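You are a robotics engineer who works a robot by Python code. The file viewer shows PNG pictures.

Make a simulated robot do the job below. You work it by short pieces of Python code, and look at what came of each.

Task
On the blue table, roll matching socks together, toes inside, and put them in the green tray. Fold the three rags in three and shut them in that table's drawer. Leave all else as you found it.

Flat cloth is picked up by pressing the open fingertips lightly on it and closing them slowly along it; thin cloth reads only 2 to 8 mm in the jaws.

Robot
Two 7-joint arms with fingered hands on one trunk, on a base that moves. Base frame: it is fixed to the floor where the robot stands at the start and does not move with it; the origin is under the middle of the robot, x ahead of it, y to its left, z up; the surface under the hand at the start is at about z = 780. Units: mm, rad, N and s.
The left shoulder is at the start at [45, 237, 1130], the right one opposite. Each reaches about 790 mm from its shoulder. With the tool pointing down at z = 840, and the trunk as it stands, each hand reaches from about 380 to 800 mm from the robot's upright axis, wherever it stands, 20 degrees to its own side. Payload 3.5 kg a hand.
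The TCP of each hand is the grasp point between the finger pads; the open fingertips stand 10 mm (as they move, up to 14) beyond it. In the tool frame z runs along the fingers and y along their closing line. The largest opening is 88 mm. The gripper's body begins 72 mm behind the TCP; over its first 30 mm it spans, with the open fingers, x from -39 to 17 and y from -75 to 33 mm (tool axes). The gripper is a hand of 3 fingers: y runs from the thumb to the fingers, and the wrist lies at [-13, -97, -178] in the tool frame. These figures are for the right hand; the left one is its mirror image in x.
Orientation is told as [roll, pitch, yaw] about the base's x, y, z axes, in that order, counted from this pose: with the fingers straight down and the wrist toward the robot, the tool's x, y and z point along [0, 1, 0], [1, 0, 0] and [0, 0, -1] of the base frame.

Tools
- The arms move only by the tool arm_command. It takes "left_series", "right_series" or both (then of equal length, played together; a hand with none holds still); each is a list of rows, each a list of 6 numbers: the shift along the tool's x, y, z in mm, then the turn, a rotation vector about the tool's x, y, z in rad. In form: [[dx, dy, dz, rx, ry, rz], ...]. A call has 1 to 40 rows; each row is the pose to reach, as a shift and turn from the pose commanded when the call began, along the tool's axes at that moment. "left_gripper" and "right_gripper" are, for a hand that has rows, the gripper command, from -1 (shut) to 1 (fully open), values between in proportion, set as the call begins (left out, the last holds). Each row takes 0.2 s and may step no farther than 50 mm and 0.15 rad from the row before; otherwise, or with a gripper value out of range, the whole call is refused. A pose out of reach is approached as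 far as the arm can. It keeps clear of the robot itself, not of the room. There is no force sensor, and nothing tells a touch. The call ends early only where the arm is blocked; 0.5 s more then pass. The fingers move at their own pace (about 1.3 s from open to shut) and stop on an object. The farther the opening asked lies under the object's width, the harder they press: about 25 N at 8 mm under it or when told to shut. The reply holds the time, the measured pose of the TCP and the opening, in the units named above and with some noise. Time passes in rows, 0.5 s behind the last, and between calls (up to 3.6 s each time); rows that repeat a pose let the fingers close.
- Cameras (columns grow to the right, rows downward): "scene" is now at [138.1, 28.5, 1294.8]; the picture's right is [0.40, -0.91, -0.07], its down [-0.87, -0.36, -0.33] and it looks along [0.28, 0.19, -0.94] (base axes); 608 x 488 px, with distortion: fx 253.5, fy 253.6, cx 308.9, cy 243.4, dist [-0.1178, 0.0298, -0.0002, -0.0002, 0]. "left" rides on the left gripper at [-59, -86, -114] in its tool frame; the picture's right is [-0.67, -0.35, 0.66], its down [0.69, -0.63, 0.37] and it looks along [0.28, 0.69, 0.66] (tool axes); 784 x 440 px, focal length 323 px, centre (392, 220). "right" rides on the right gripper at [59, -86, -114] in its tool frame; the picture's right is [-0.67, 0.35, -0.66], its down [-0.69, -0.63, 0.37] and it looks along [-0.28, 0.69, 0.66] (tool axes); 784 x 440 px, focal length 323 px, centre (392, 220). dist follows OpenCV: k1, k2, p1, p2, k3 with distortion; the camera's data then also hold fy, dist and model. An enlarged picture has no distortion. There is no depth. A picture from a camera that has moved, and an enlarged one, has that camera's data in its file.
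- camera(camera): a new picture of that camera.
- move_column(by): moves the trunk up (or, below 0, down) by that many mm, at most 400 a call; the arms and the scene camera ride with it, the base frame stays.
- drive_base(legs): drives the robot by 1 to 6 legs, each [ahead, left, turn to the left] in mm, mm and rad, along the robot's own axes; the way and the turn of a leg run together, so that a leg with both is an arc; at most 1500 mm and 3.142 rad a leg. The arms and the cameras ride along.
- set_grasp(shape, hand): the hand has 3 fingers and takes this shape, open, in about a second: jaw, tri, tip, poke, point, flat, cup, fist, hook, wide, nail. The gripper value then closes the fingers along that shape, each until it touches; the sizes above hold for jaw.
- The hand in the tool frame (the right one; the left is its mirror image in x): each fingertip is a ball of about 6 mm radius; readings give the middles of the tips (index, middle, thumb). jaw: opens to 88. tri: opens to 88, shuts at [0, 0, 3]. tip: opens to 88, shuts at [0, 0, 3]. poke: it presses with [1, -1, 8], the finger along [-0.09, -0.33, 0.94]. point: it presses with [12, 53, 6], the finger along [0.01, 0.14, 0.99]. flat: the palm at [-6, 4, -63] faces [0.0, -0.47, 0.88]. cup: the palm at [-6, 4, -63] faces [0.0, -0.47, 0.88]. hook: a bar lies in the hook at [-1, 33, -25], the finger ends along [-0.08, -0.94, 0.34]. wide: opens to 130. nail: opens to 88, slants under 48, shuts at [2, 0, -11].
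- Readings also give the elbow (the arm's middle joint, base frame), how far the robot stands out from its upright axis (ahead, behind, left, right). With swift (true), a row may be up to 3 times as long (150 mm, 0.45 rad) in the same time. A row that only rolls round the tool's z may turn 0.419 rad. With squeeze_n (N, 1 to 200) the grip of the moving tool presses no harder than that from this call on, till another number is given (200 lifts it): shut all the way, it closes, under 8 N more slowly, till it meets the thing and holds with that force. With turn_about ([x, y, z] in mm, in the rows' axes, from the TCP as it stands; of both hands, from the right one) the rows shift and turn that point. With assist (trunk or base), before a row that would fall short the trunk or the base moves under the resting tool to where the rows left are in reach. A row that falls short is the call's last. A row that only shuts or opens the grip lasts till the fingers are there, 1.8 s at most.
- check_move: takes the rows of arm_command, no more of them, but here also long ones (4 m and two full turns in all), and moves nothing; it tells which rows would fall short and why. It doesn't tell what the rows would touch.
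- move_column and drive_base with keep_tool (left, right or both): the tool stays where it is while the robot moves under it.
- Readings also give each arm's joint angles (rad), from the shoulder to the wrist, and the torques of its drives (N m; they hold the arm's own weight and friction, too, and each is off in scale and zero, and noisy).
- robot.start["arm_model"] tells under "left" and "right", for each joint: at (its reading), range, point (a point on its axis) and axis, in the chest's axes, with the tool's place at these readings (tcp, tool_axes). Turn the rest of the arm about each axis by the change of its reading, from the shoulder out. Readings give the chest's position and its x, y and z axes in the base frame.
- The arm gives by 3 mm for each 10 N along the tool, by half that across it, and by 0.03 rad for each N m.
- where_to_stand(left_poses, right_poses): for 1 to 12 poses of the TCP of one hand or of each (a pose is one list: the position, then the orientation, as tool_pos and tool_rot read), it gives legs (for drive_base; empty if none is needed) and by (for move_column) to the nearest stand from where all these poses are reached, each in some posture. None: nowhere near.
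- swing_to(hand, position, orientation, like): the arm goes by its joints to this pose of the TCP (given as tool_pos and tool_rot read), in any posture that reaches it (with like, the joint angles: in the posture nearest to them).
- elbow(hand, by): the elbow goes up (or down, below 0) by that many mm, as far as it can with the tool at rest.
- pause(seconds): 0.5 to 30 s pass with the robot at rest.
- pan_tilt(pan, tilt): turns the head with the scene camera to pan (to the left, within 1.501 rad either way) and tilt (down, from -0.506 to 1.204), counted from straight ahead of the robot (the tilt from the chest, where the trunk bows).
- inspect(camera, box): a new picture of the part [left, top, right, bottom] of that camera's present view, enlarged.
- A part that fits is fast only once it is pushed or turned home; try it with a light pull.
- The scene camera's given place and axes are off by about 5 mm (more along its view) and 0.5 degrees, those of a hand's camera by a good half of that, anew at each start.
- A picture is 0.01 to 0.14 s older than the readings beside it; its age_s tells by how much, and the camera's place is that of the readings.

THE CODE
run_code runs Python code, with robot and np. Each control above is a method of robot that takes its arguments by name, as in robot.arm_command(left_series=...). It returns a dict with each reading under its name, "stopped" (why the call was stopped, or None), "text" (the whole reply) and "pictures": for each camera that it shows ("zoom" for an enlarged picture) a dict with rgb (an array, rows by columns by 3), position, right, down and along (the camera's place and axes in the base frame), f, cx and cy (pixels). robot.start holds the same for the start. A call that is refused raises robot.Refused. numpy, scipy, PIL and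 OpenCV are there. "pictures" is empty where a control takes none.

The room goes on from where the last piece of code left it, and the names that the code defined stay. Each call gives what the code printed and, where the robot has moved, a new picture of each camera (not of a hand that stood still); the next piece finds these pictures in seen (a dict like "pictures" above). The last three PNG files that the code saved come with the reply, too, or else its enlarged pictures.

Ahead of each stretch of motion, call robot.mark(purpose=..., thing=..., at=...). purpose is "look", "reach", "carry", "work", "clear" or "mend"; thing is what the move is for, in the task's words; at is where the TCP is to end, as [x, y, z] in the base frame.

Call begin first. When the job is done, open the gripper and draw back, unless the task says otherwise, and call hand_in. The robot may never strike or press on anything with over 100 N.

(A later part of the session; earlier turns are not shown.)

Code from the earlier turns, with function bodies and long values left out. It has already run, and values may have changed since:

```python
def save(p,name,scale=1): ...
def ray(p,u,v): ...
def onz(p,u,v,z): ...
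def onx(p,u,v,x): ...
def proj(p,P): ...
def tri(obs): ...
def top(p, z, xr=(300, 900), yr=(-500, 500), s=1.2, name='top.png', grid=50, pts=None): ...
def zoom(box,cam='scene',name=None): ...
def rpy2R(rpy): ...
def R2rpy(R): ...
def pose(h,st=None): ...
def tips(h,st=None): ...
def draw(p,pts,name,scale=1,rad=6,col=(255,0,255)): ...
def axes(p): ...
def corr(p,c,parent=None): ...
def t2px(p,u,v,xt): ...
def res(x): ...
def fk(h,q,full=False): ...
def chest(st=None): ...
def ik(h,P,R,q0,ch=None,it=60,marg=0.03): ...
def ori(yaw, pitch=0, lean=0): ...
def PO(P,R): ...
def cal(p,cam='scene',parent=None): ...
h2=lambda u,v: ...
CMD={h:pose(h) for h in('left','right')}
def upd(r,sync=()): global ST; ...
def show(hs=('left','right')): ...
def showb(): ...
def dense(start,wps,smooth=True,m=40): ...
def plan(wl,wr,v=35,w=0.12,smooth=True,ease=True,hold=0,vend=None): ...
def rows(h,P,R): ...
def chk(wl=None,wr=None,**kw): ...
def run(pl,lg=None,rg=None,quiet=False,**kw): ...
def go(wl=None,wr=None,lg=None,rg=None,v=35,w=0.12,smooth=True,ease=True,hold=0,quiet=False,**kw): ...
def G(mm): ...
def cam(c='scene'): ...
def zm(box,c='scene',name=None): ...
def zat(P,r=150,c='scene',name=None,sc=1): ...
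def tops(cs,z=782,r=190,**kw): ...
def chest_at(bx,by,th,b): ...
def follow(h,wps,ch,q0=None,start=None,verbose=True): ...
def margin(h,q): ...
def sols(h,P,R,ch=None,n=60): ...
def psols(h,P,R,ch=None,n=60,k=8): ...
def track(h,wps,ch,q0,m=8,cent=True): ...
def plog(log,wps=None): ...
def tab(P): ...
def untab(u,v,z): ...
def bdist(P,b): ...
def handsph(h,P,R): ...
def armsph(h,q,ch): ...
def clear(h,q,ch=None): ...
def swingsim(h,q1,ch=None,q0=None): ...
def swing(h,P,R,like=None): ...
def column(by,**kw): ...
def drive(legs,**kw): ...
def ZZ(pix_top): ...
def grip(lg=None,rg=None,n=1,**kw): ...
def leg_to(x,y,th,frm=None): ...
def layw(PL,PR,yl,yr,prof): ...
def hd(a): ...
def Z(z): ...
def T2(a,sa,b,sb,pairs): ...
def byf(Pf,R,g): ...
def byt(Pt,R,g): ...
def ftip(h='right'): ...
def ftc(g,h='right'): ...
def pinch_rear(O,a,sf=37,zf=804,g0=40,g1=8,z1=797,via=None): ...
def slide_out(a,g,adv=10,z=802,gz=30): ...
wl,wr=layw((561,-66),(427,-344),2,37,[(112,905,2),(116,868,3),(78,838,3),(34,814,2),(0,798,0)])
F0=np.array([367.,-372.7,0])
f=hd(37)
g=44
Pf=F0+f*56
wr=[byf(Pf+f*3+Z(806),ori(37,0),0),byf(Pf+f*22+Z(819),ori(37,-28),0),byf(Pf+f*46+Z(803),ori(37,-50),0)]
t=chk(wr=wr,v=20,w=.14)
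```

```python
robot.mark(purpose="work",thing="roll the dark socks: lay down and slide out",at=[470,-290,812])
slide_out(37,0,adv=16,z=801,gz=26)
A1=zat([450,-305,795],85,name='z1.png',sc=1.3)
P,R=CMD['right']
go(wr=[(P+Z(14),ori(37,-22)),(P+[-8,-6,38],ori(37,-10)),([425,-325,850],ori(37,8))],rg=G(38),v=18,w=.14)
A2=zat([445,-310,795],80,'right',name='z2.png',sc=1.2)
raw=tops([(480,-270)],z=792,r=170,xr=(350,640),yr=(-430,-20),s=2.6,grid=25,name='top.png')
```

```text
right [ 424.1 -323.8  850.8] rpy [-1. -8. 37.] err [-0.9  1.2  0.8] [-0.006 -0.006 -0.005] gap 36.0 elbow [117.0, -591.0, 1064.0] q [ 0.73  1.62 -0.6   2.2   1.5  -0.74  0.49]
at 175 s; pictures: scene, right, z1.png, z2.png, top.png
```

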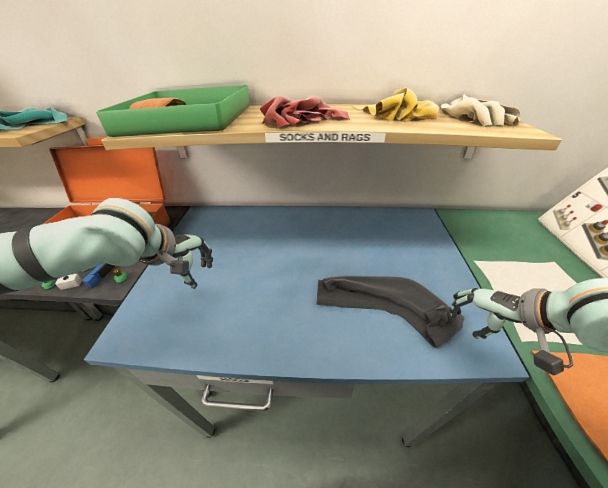

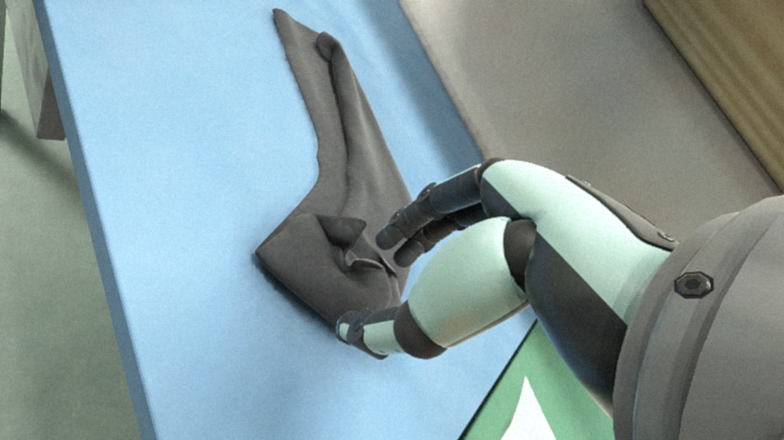

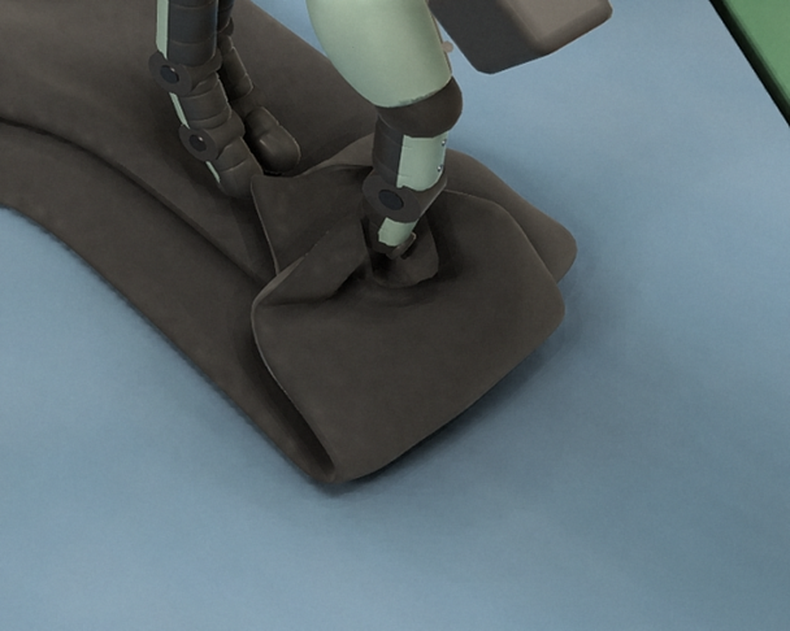

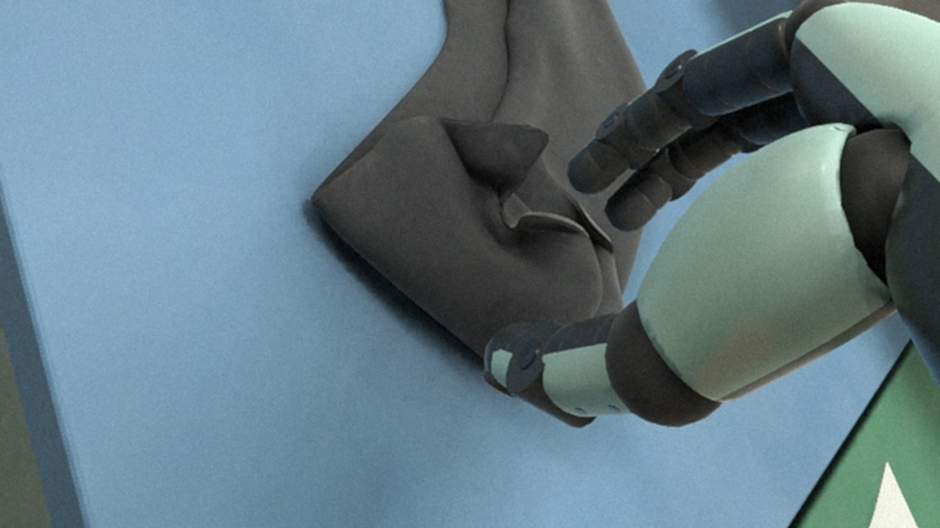

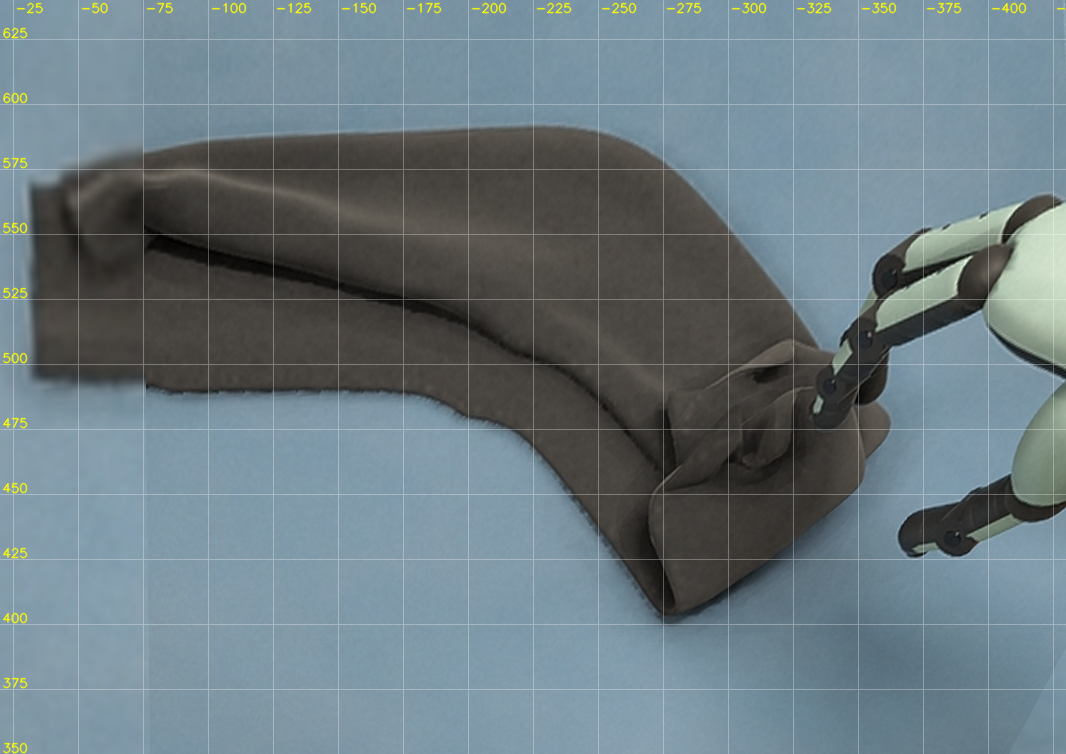

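```python
O=np.array([433.,-320,0]); f=hd(37)
robot.mark(purpose="work",thing="roll the dark socks: pinch the rear edge",at=list(O+f*22+Z(795)))
pinch_rear(O,37,sf=31,zf=799,g0=34,g1=2,z1=792)
A2=zat([450,-305,795],75,'right',name='z1.png',sc=1.2)
Pf=O+f*29; f2=hd(39)
wr=[byf(Pf+f2*4+Z(811),ori(37,10),2),byf(Pf+f2*32+Z(832),ori(39,-22),2),byf(Pf+f2*62+Z(823),ori(41,-46),2),byf(Pf+f2*74+Z(807),ori(42,-50),2)]
t=chk(wr=wr,v=22,w=.14)
if 'short' not in t:
    robot.mark(purpose="work",thing="roll the dark socks: turn over",at=list(wr[-1][0]))
    go(wr=wr,v=22,w=.14); print(tips('right'))
    A1=zat([500,-265,795],90,name='z2.png',sc=1.3)
    raw=tops([(480,-250)],z=795,r=170,xr=(350,640),yr=(-430,-20),s=2.6,grid=25,name='top.png')
```

```text
right [ 448.1 -304.   795.7] rpy [ -0. -22.  37.] err [-0.1  2.   2.7] [-0.002 -0.006 -0.001] gap 5.0 elbow [110.0, -586.0, 986.0] q [ 0.51  1.39 -0.55  2.11  1.04 -0.46  0.48]
[[ 450.299 -295.1    793.23 ]
 [ 462.448 -305.216  795.821]
 [ 440.986 -309.384  790.533]]
11 rows: every row is in reach
right fingertips at the last pose, as now bent (base frame): [[507.0, -250.0, 810.0], [519.0, -259.0, 807.0], [504.0, -259.0, 823.0]]
right [ 510.  -253.4  817. ] rpy [-0. 50. 42.] err [-1.   2.3  1.7] [-0.006 -0.001  0.001] gap 4.0 elbow [333.0, -375.0, 1037.0] q [ 1.62  0.69 -1.28  1.06  2.24 -2.11  0.69]
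[[ 507.545 -249.993  811.117]
 [ 518.556 -259.055  810.067]
 [ 504.85  -258.014  822.953]]
at 180 s; pictures: scene, right, z1.png, z2.png, top.png
```

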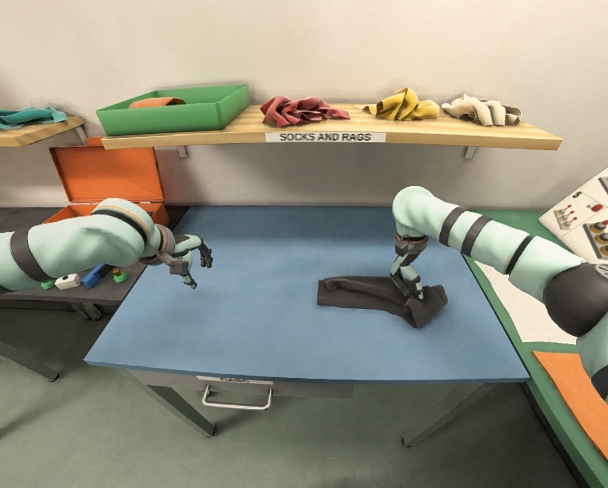

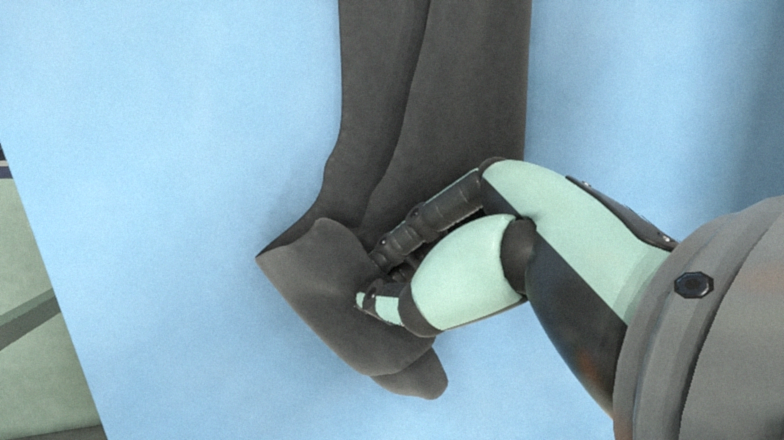

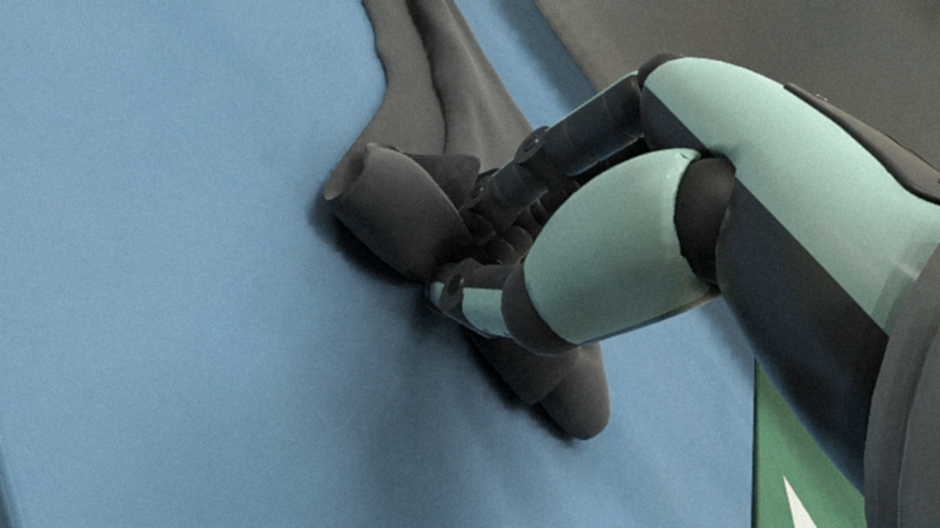

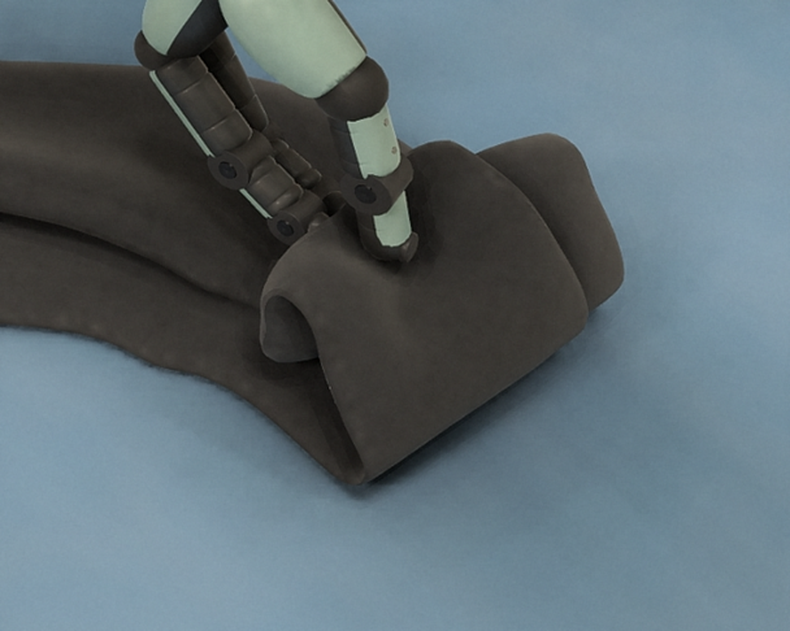

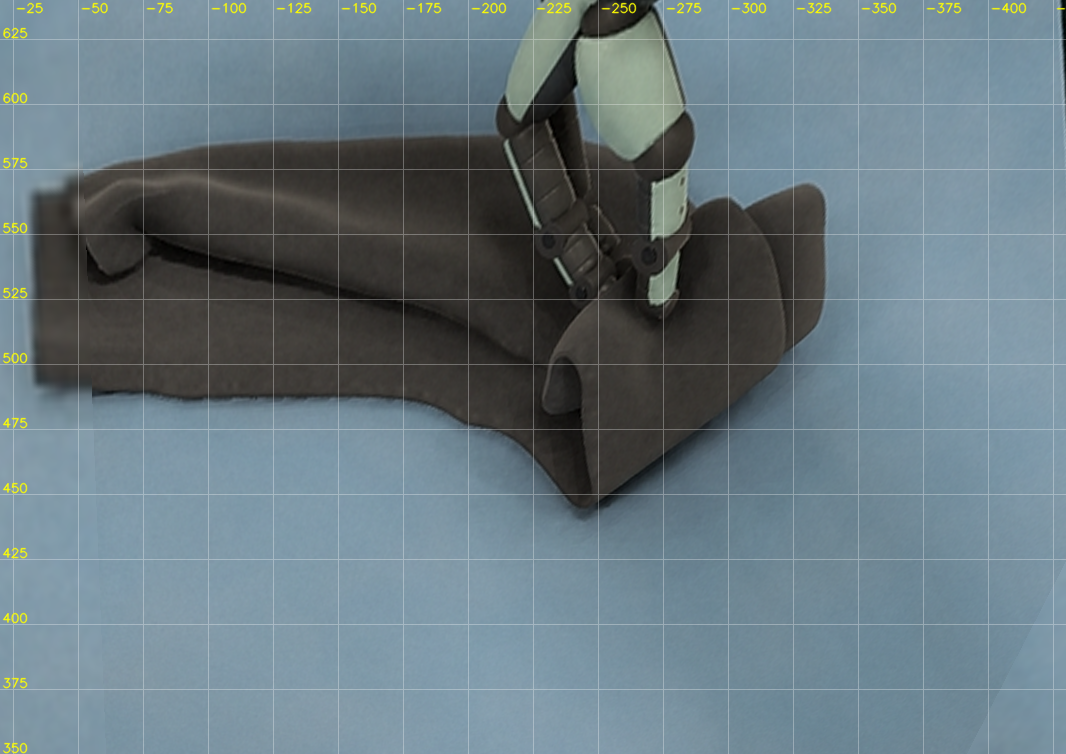

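```python
robot.mark(purpose="work",thing="roll the dark socks: lay down and slide out",at=[530,-230,812])
slide_out(48,2,adv=12,z=801,gz=28)
P,R=CMD['right']
go(wr=[(P+Z(14),ori(48,-22)),(P+[-8,-8,38],ori(45,-10)),([485,-280,855],ori(42,8))],rg=G(42),v=18,w=.14)
A1=zat([500,-265,795],90,name='z2.png',sc=1.3)
raw=tops([(490,-230)],z=792,r=190,xr=(350,640),yr=(-430,-20),s=2.6,grid=25,name='top.png')
```

```text
right [ 484.3 -278.3  856.3] rpy [-1. -8. 42.] err [-0.7  1.7  1.3] [-0.005 -0.009 -0.001] gap 40.3 elbow [184.0, -560.0, 1008.0] q [ 0.96  1.32 -0.66  1.98  1.59 -0.99  0.4 ]
at 185 s; pictures: scene, right, z2.png, top.png
```

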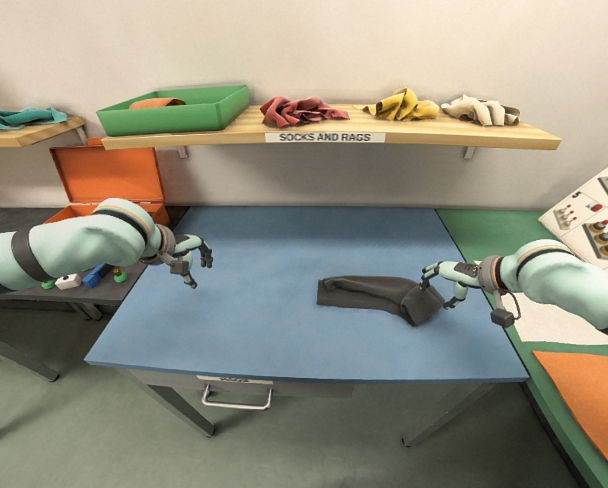

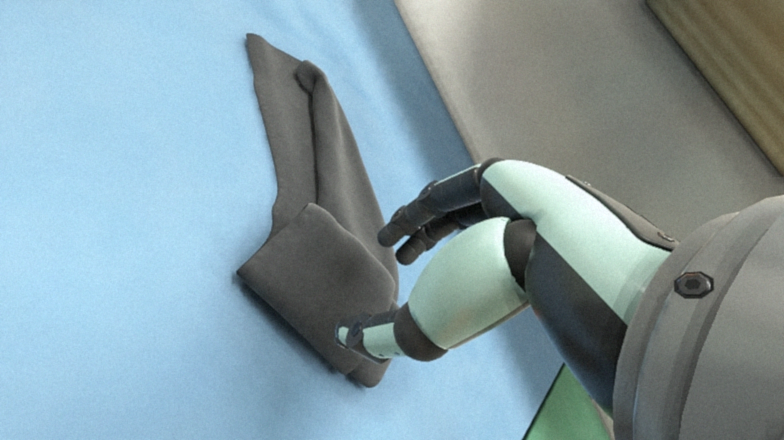

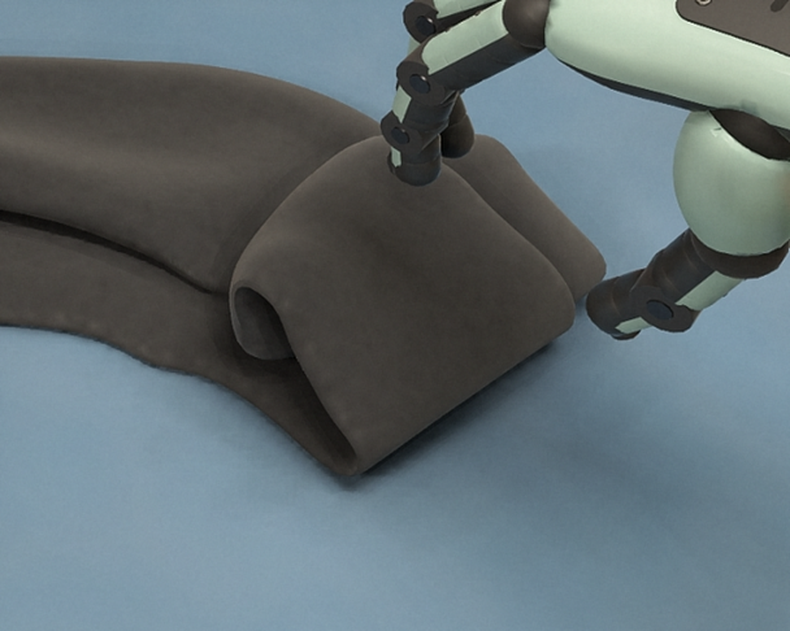

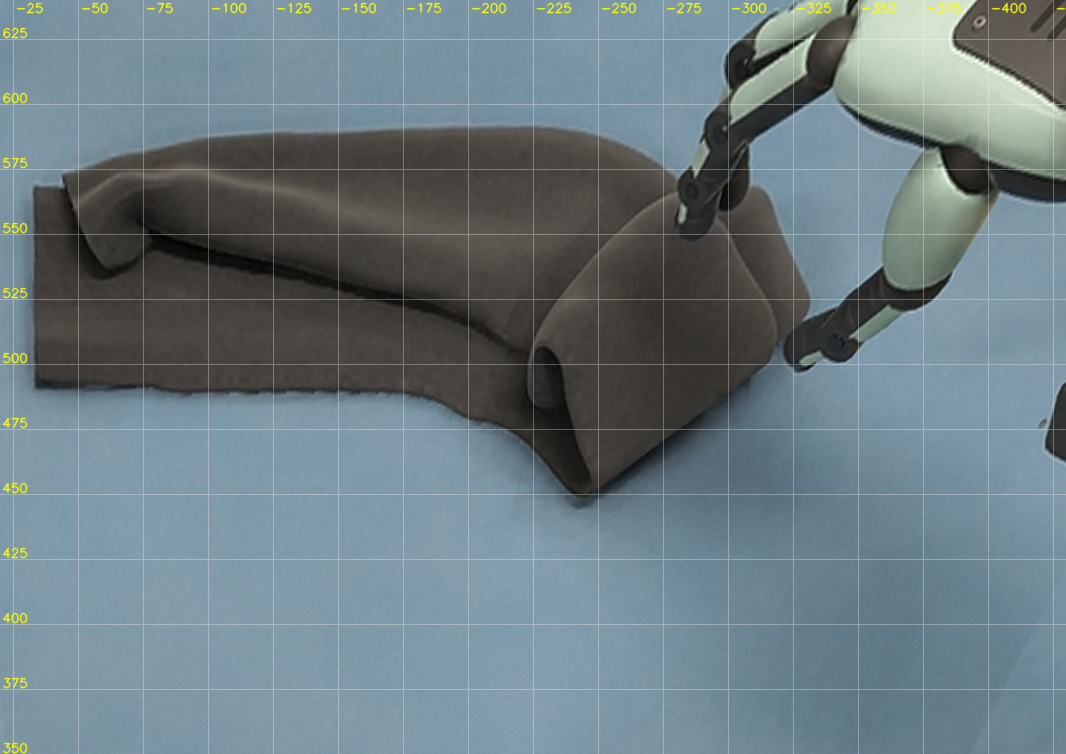

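```python
robot.mark(purpose="work",thing="roll the dark socks: pinch the rear edge",at=[503,-271,797])
pinch_rear((483,-287),40,sf=37,zf=803,g0=40,g1=5,z1=795)
A2=zat([510,-262,795],80,name='z1.png',sc=1.2)
wr=[byf([513,-260,815],ori(45,10),5),byf([528,-235,838],ori(62,-22),5),byf([536,-203,826],ori(80,-46),5),byf([537,-183,806],ori(88,-48),5)]
t=chk(wr=wr,v=22,w=.14)
if 'short' not in t:
    robot.mark(purpose="work",thing="roll the dark socks: turn over",at=list(wr[-1][0]))
    go(wr=wr,v=22,w=.14); print(tips('right'))
    A1=zat([530,-195,795],90,name='z2.png',sc=1.3)
    raw=tops([(510,-180)],z=795,r=170,xr=(400,660),yr=(-360,20),s=2.6,grid=25,name='top.png')
```

```text
right [ 500.2 -268.4  796.9] rpy [ -0. -28.  40.] err [-0.8  0.9  2.6] [-0.002 -0.007 -0.001] gap 9.2 elbow [144.0, -556.0, 933.0] q [ 0.62  1.16 -0.56  1.93  1.18 -0.45  0.19]
[[ 503.893 -258.773  799.13 ]
 [ 513.743 -268.393  799.393]
 [ 493.57  -274.651  790.389]]
13 rows: every row is in reach
right fingertips at the last pose, as now bent (base frame): [[529.0, -180.0, 808.0], [543.0, -180.0, 807.0], [534.0, -193.0, 824.0]]
right [ 534.3 -184.4  817.4] rpy [-0. 48. 88.] err [-0.6  1.6  2. ] [-0.002 -0.005 -0.002] gap 8.2 elbow [342.0, -321.0, 1033.0] q [ 1.67  0.52 -1.27  1.06  2.05 -2.03  0.03]
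[[ 529.119 -182.115  809.046]
 [ 543.164 -181.262  808.187]
 [ 533.536 -193.515  823.846]]
at 191 s; pictures: scene, right, z1.png, z2.png, top.png
```

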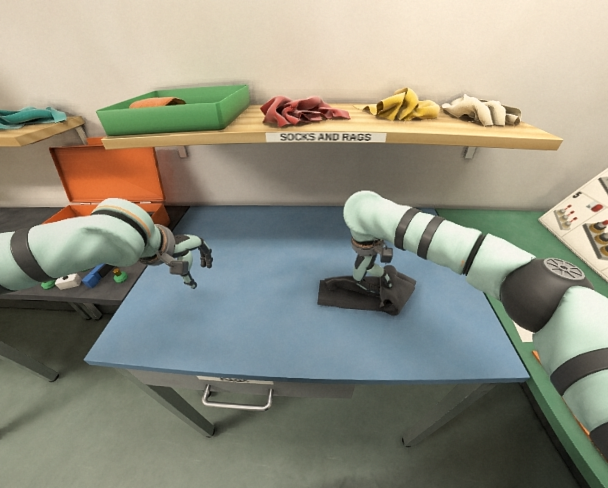

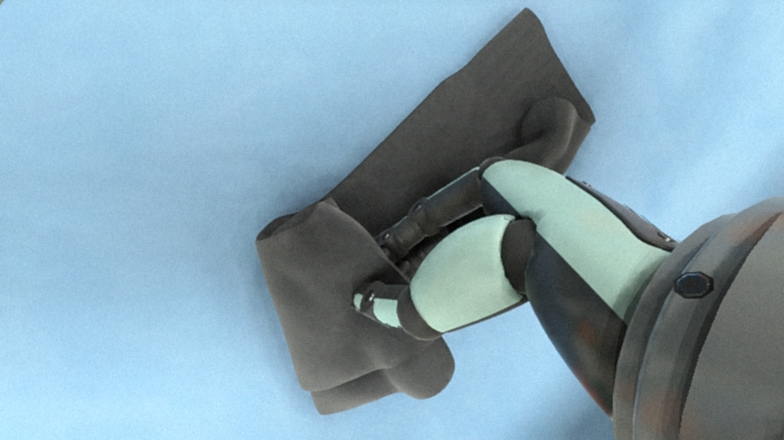

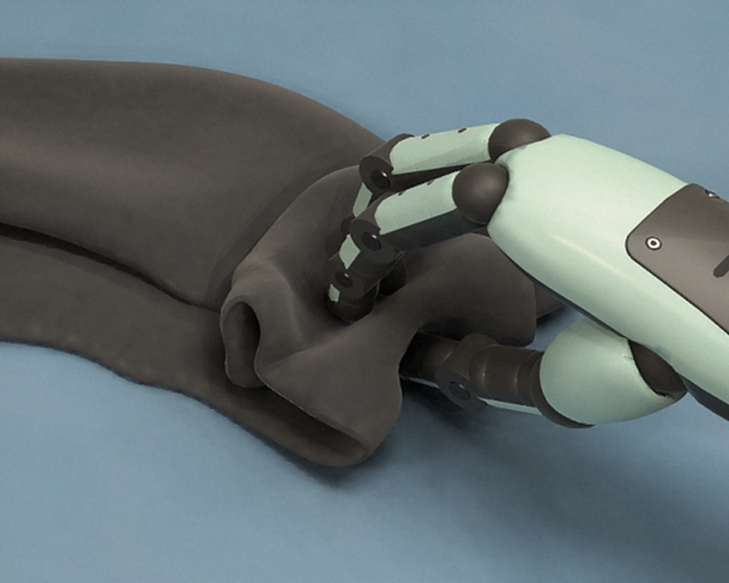

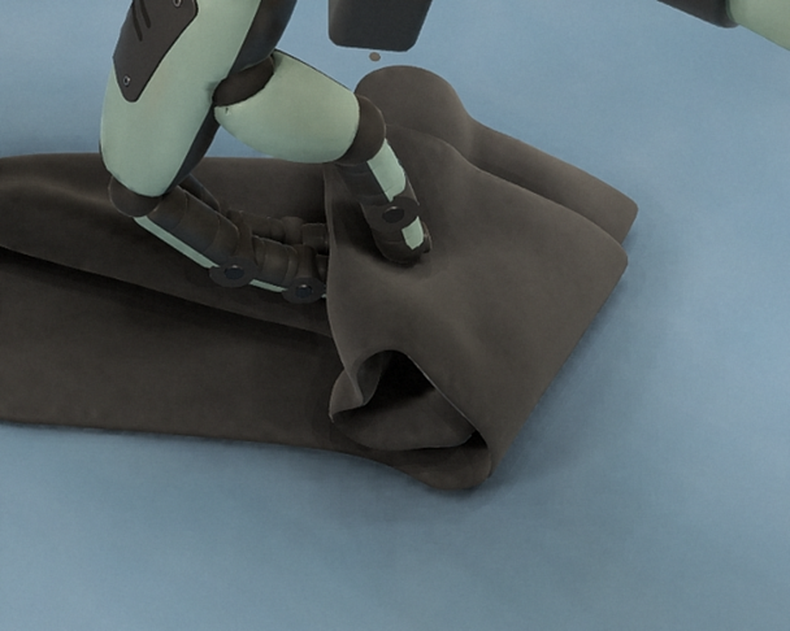

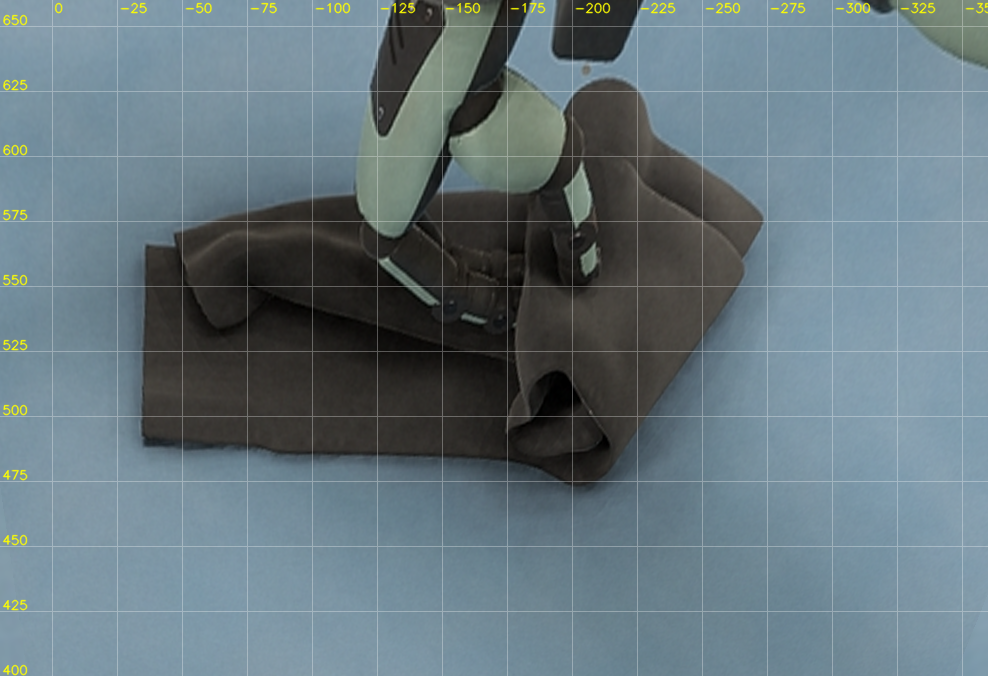

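```python
robot.mark(purpose="work",thing="roll the dark socks: lay down and slide out",at=[534,-150,815])
slide_out(93,5,adv=18,z=802)
A1=zat([530,-185,795],90,name='z1.png',sc=1.3)
P,R=CMD['right']
go(wr=[(P+Z(16),ori(92,-22)),(P+[0,-10,42],ori(86,-10)),([535,-225,865],ori(76,8))],rg=G(46),v=18,w=.14)
A1=zat([530,-185,795],90,name='z2.png',sc=1.3)
raw=tops([(510,-180)],z=795,r=170,xr=(400,660),yr=(-360,20),s=2.6,grid=25,name='top.png')
```

```text
right [ 534.1 -222.4  867.1] rpy [-0. -8. 76.] err [-0.9  2.6  2.1] [-0.005 -0.006  0.001] gap 44.9 elbow [267.0, -481.0, 978.0] q [ 1.2   0.96 -0.65  1.46  2.17 -1.42 -0.35]
at 196 s; pictures: scene, right, z1.png, z2.png, top.png
```

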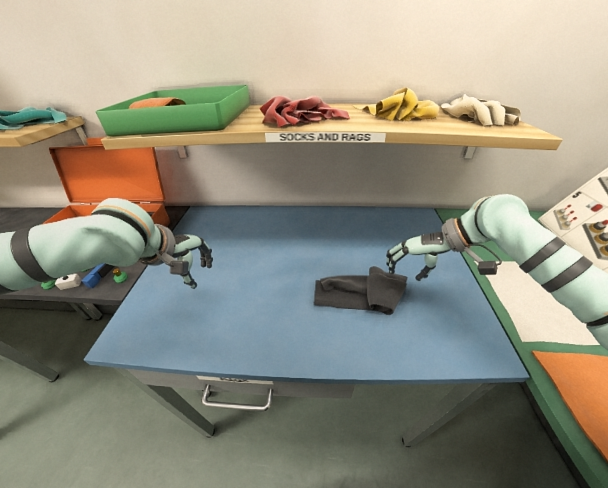

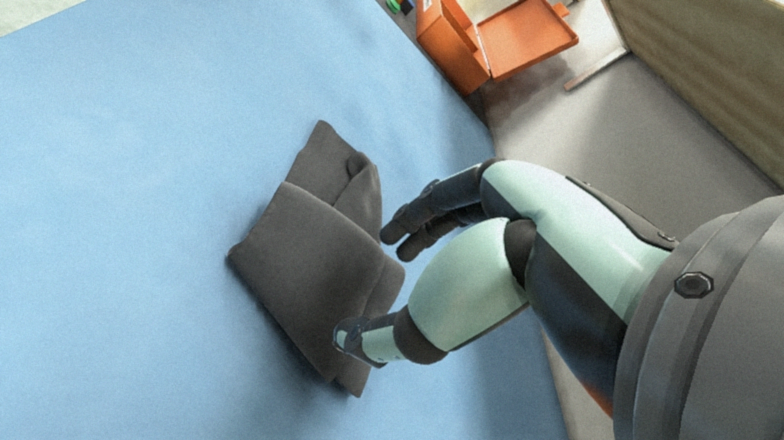

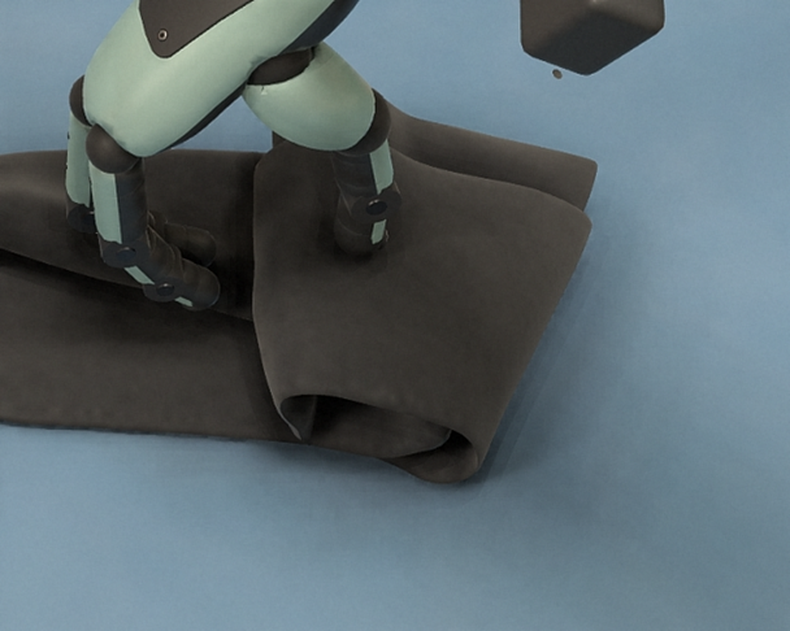

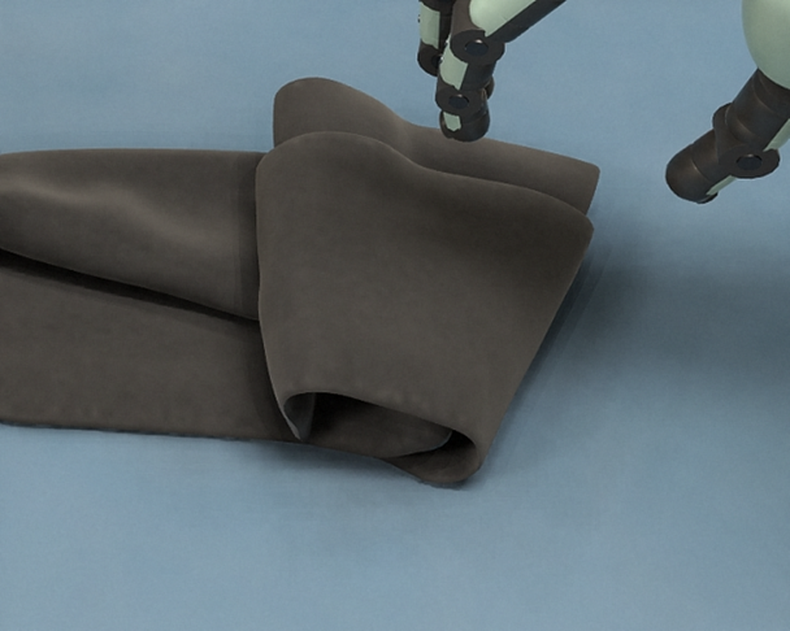

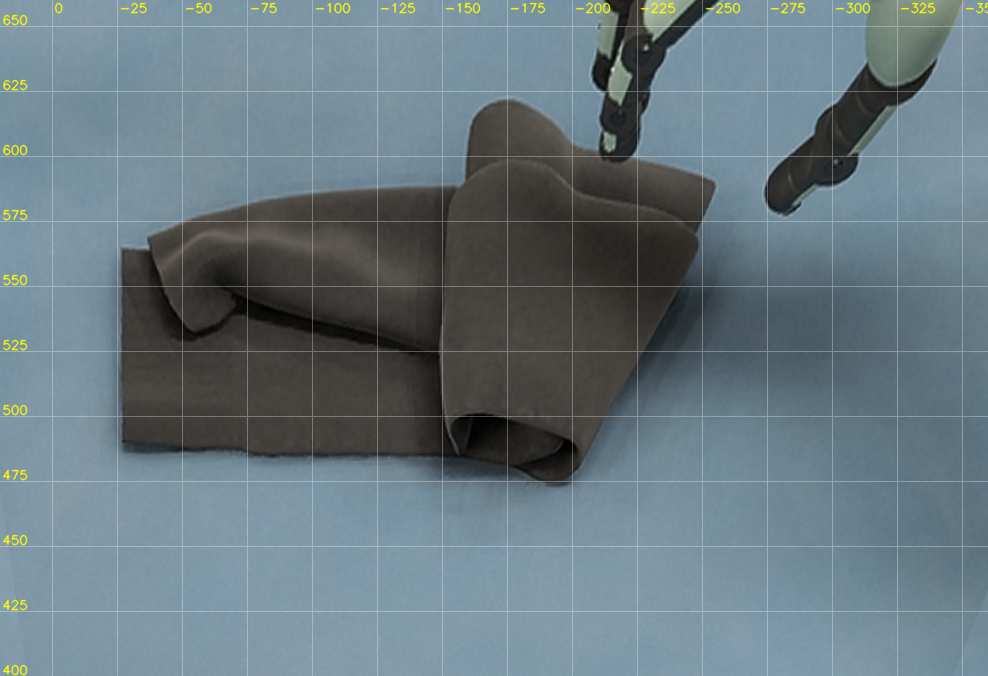

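```python
robot.mark(purpose="work",thing="roll the dark socks: pinch the rear edge",at=[540,-200,798])
pinch_rear((531,-226),70,sf=41,zf=805,g0=45,g1=7,z1=797)
A2=zat([535,-185,795],85,name='z1.png',sc=1.2)
wr=[byf([544,-184,816],ori(74,10),7),byf([542,-152,840],ori(84,-22),7),byf([537,-116,828],ori(94,-46),7),byf([534,-96,806],ori(97,-48),7)]
t=chk(wr=wr,v=22,w=.14)
if 'short' not in t:
    robot.mark(purpose="work",thing="roll the dark socks: turn over",at=list(wr[-1][0]))
    go(wr=wr,v=22,w=.14); print(tips('right'))
    A1=zat([530,-115,795],90,name='z2.png',sc=1.3)
    raw=tops([(520,-120)],z=795,r=170,xr=(400,660),yr=(-300,80),s=2.6,grid=25,name='top.png')
```

```text
right [ 537.7 -197.2  798.2] rpy [ -0. -30.  70.] err [-1.1  1.5  2.7] [-0.    -0.002 -0.001] gap 9.6 elbow [221.0, -469.0, 883.0] q [ 0.86  0.78 -0.43  1.44  2.13 -1.08 -0.74]
[[ 536.57  -186.285  799.505]
 [ 549.818 -190.817  800.039]
 [ 535.633 -205.232  791.699]]
13 rows: every row is in reach
right fingertips at the last pose, as now bent (base frame): [[526.0, -95.0, 809.0], [540.0, -93.0, 809.0], [534.0, -106.0, 824.0]]
right [531.9 -98.2 817.7] rpy [-1. 48. 96.] err [-0.6  1.7  1.6] [-0.001 -0.008 -0.002] gap 4.0 elbow [337.9, -244.0, 1031.0] q [ 1.73  0.27 -1.26  0.86  2.   -2.02 -0.08]
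[[ 526.574  -96.046  808.868]
 [ 540.438  -94.124  809.604]
 [ 532.628 -107.975  823.827]]
at 203 s; pictures: scene, right, z1.png, z2.png, top.png
```

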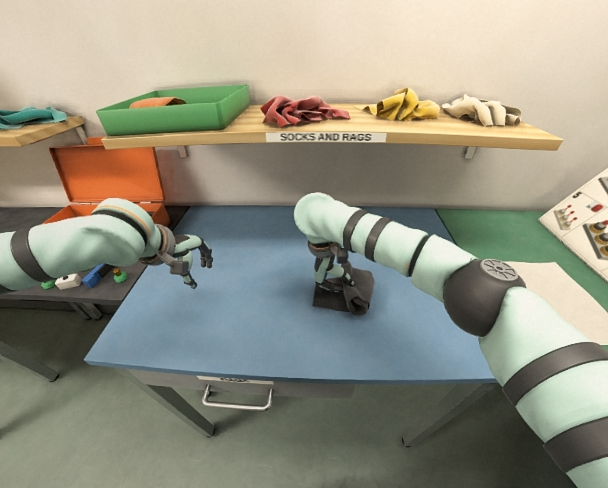

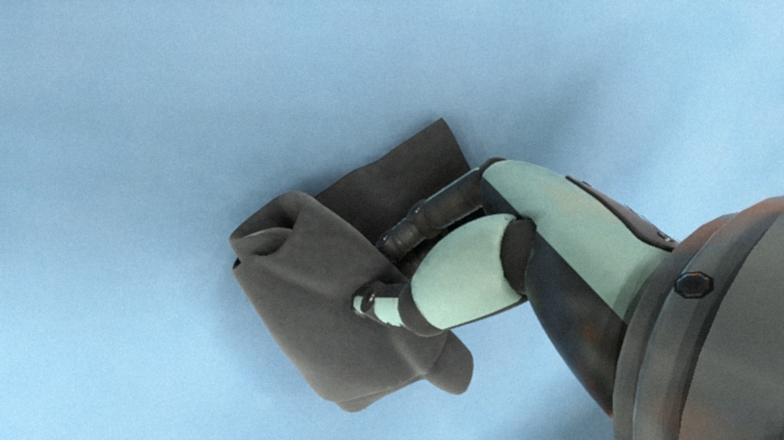

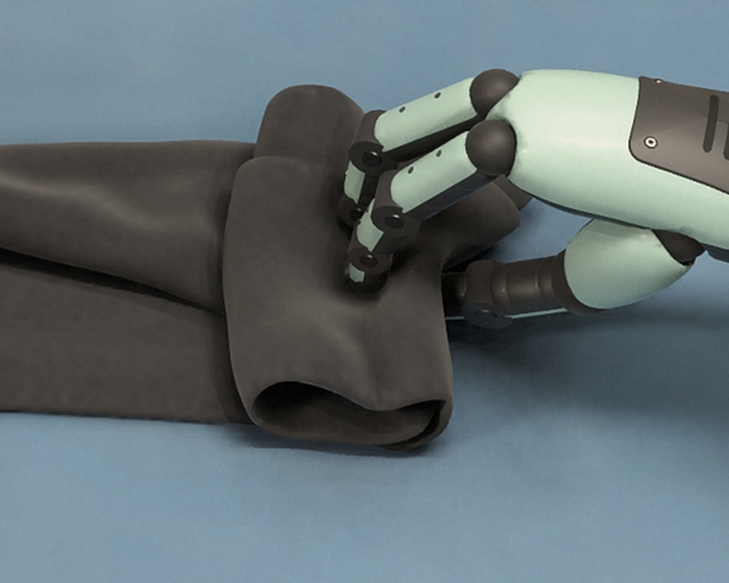

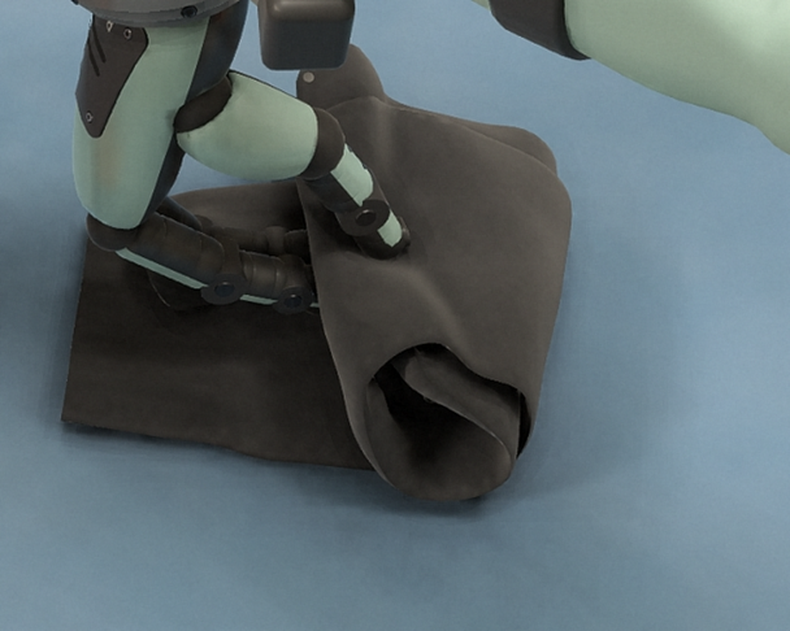

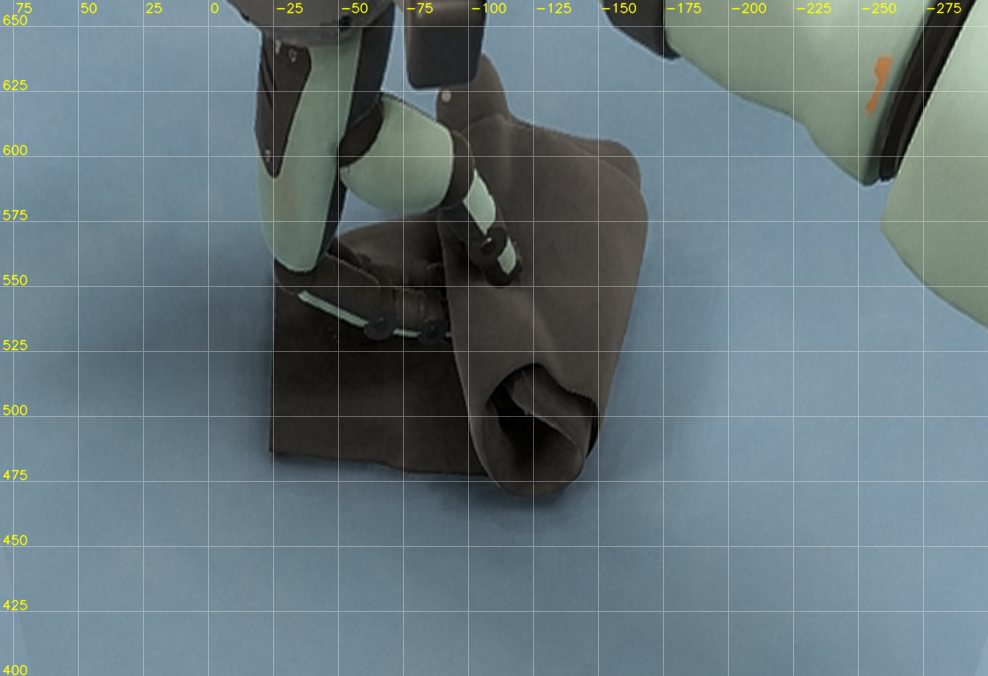

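```python
robot.mark(purpose="work",thing="roll the dark socks: lay down and slide out",at=[530,-65,815])
slide_out(96,7,adv=15,z=803)
P,R=CMD['right']
go(wr=[(P+Z(16),ori(95,-22)),(P+[0,-10,42],ori(90,-10)),([538,-140,865],ori(84,8))],rg=G(46),v=18,w=.14)
A1=zat([530,-105,795],90,name='z2.png',sc=1.3)
raw=tops([(520,-110)],z=795,r=170,xr=(400,660),yr=(-300,80),s=2.6,grid=25,name='top.png')
```

```text
right [ 536.8 -137.6  866.6] rpy [-1. -8. 84.] err [-1.2  2.4  1.6] [-0.007 -0.008 -0.003] gap 44.6 elbow [302.0, -423.0, 974.0] q [ 1.32  0.76 -0.72  1.36  2.13 -1.45 -0.36]
at 208 s; pictures: scene, right, z2.png, top.png
```

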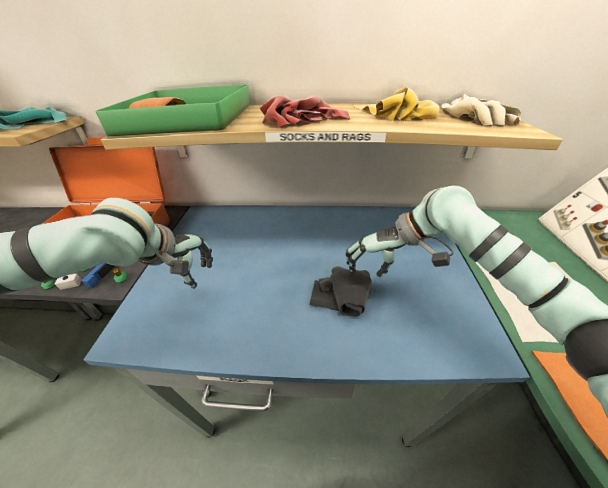

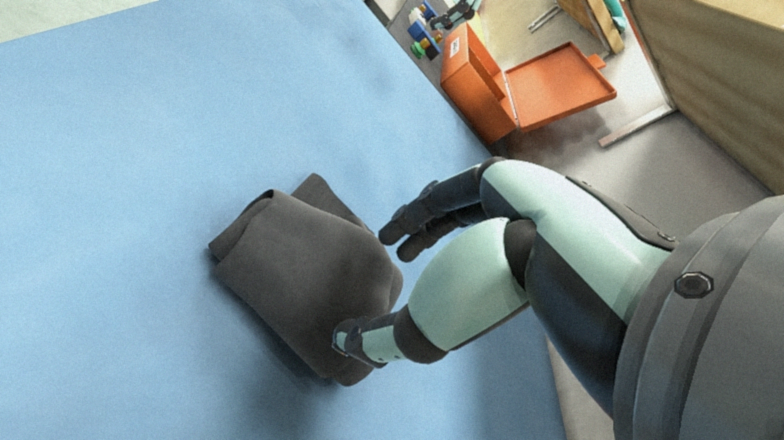

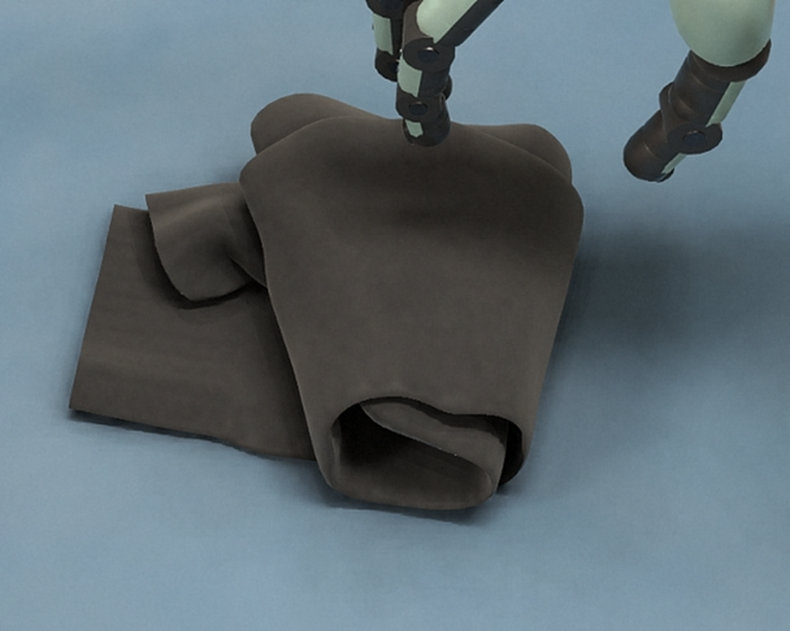

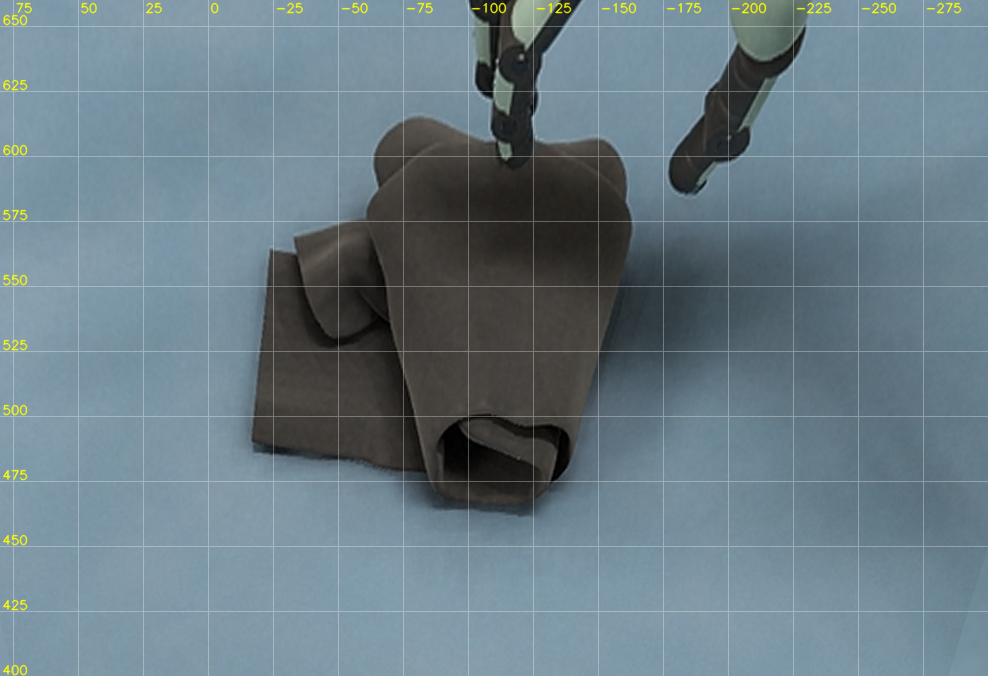

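```python
robot.mark(purpose="work",thing="roll the dark socks: pinch the rear edge",at=[538,-122,799])
pinch_rear((532,-152),81,sf=43,zf=807,g0=47,g1=9,z1=798)
wr=[byf([537,-130,803],ori(82,26),9),byf([536,-136,821],ori(83,6),9),byf([536,-106,842],ori(86,-22),9),byf([535,-72,830],ori(90,-46),9),byf([534,-54,805],ori(91,-46),9)]
t=chk(wr=wr,v=22,w=.14)
if 'short' not in t:
    robot.mark(purpose="work",thing="roll the dark socks: last turn",at=list(wr[-1][0]))
    go(wr=wr,v=22,w=.14); print(tips('right'))
    A1=zat([530,-75,795],90,name='z2.png',sc=1.3)
    raw=tops([(520,-80)],z=795,r=170,xr=(400,660),yr=(-270,110),s=2.6,grid=25,name='top.png')
```

```text
right [ 533.5 -121.4  800.3] rpy [ -1. -30.  81.] err [-1.1  1.2  4.3] [-0.001 -0.008 -0.004] gap 15.2 elbow [257.0, -418.0, 883.0] q [ 0.99  0.62 -0.5   1.32  2.16 -1.21 -0.78]
[[ 530.896 -108.625  803.151]
 [ 546.102 -111.015  804.128]
 [ 531.418 -132.767  791.311]]
13 rows: every row is in reach
right fingertips at the last pose, as now bent (base frame): [[527.0, -51.0, 806.0], [542.0, -50.0, 806.0], [532.0, -68.0, 827.0]]
right [531.5 -56.9 817. ] rpy [-0. 46. 91.] err [-0.6  1.9  1.3] [-0.007 -0.004 -0.002] gap 12.9 elbow [321.0, -184.0, 1035.0] q [ 1.79  0.08 -1.23  0.53  1.99 -1.98 -0.12]
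[[526.563 -52.735 808.32 ]
 [540.254 -51.835 807.36 ]
 [532.268 -69.532 826.367]]
at 214 s; pictures: scene, right, z2.png, top.png
```

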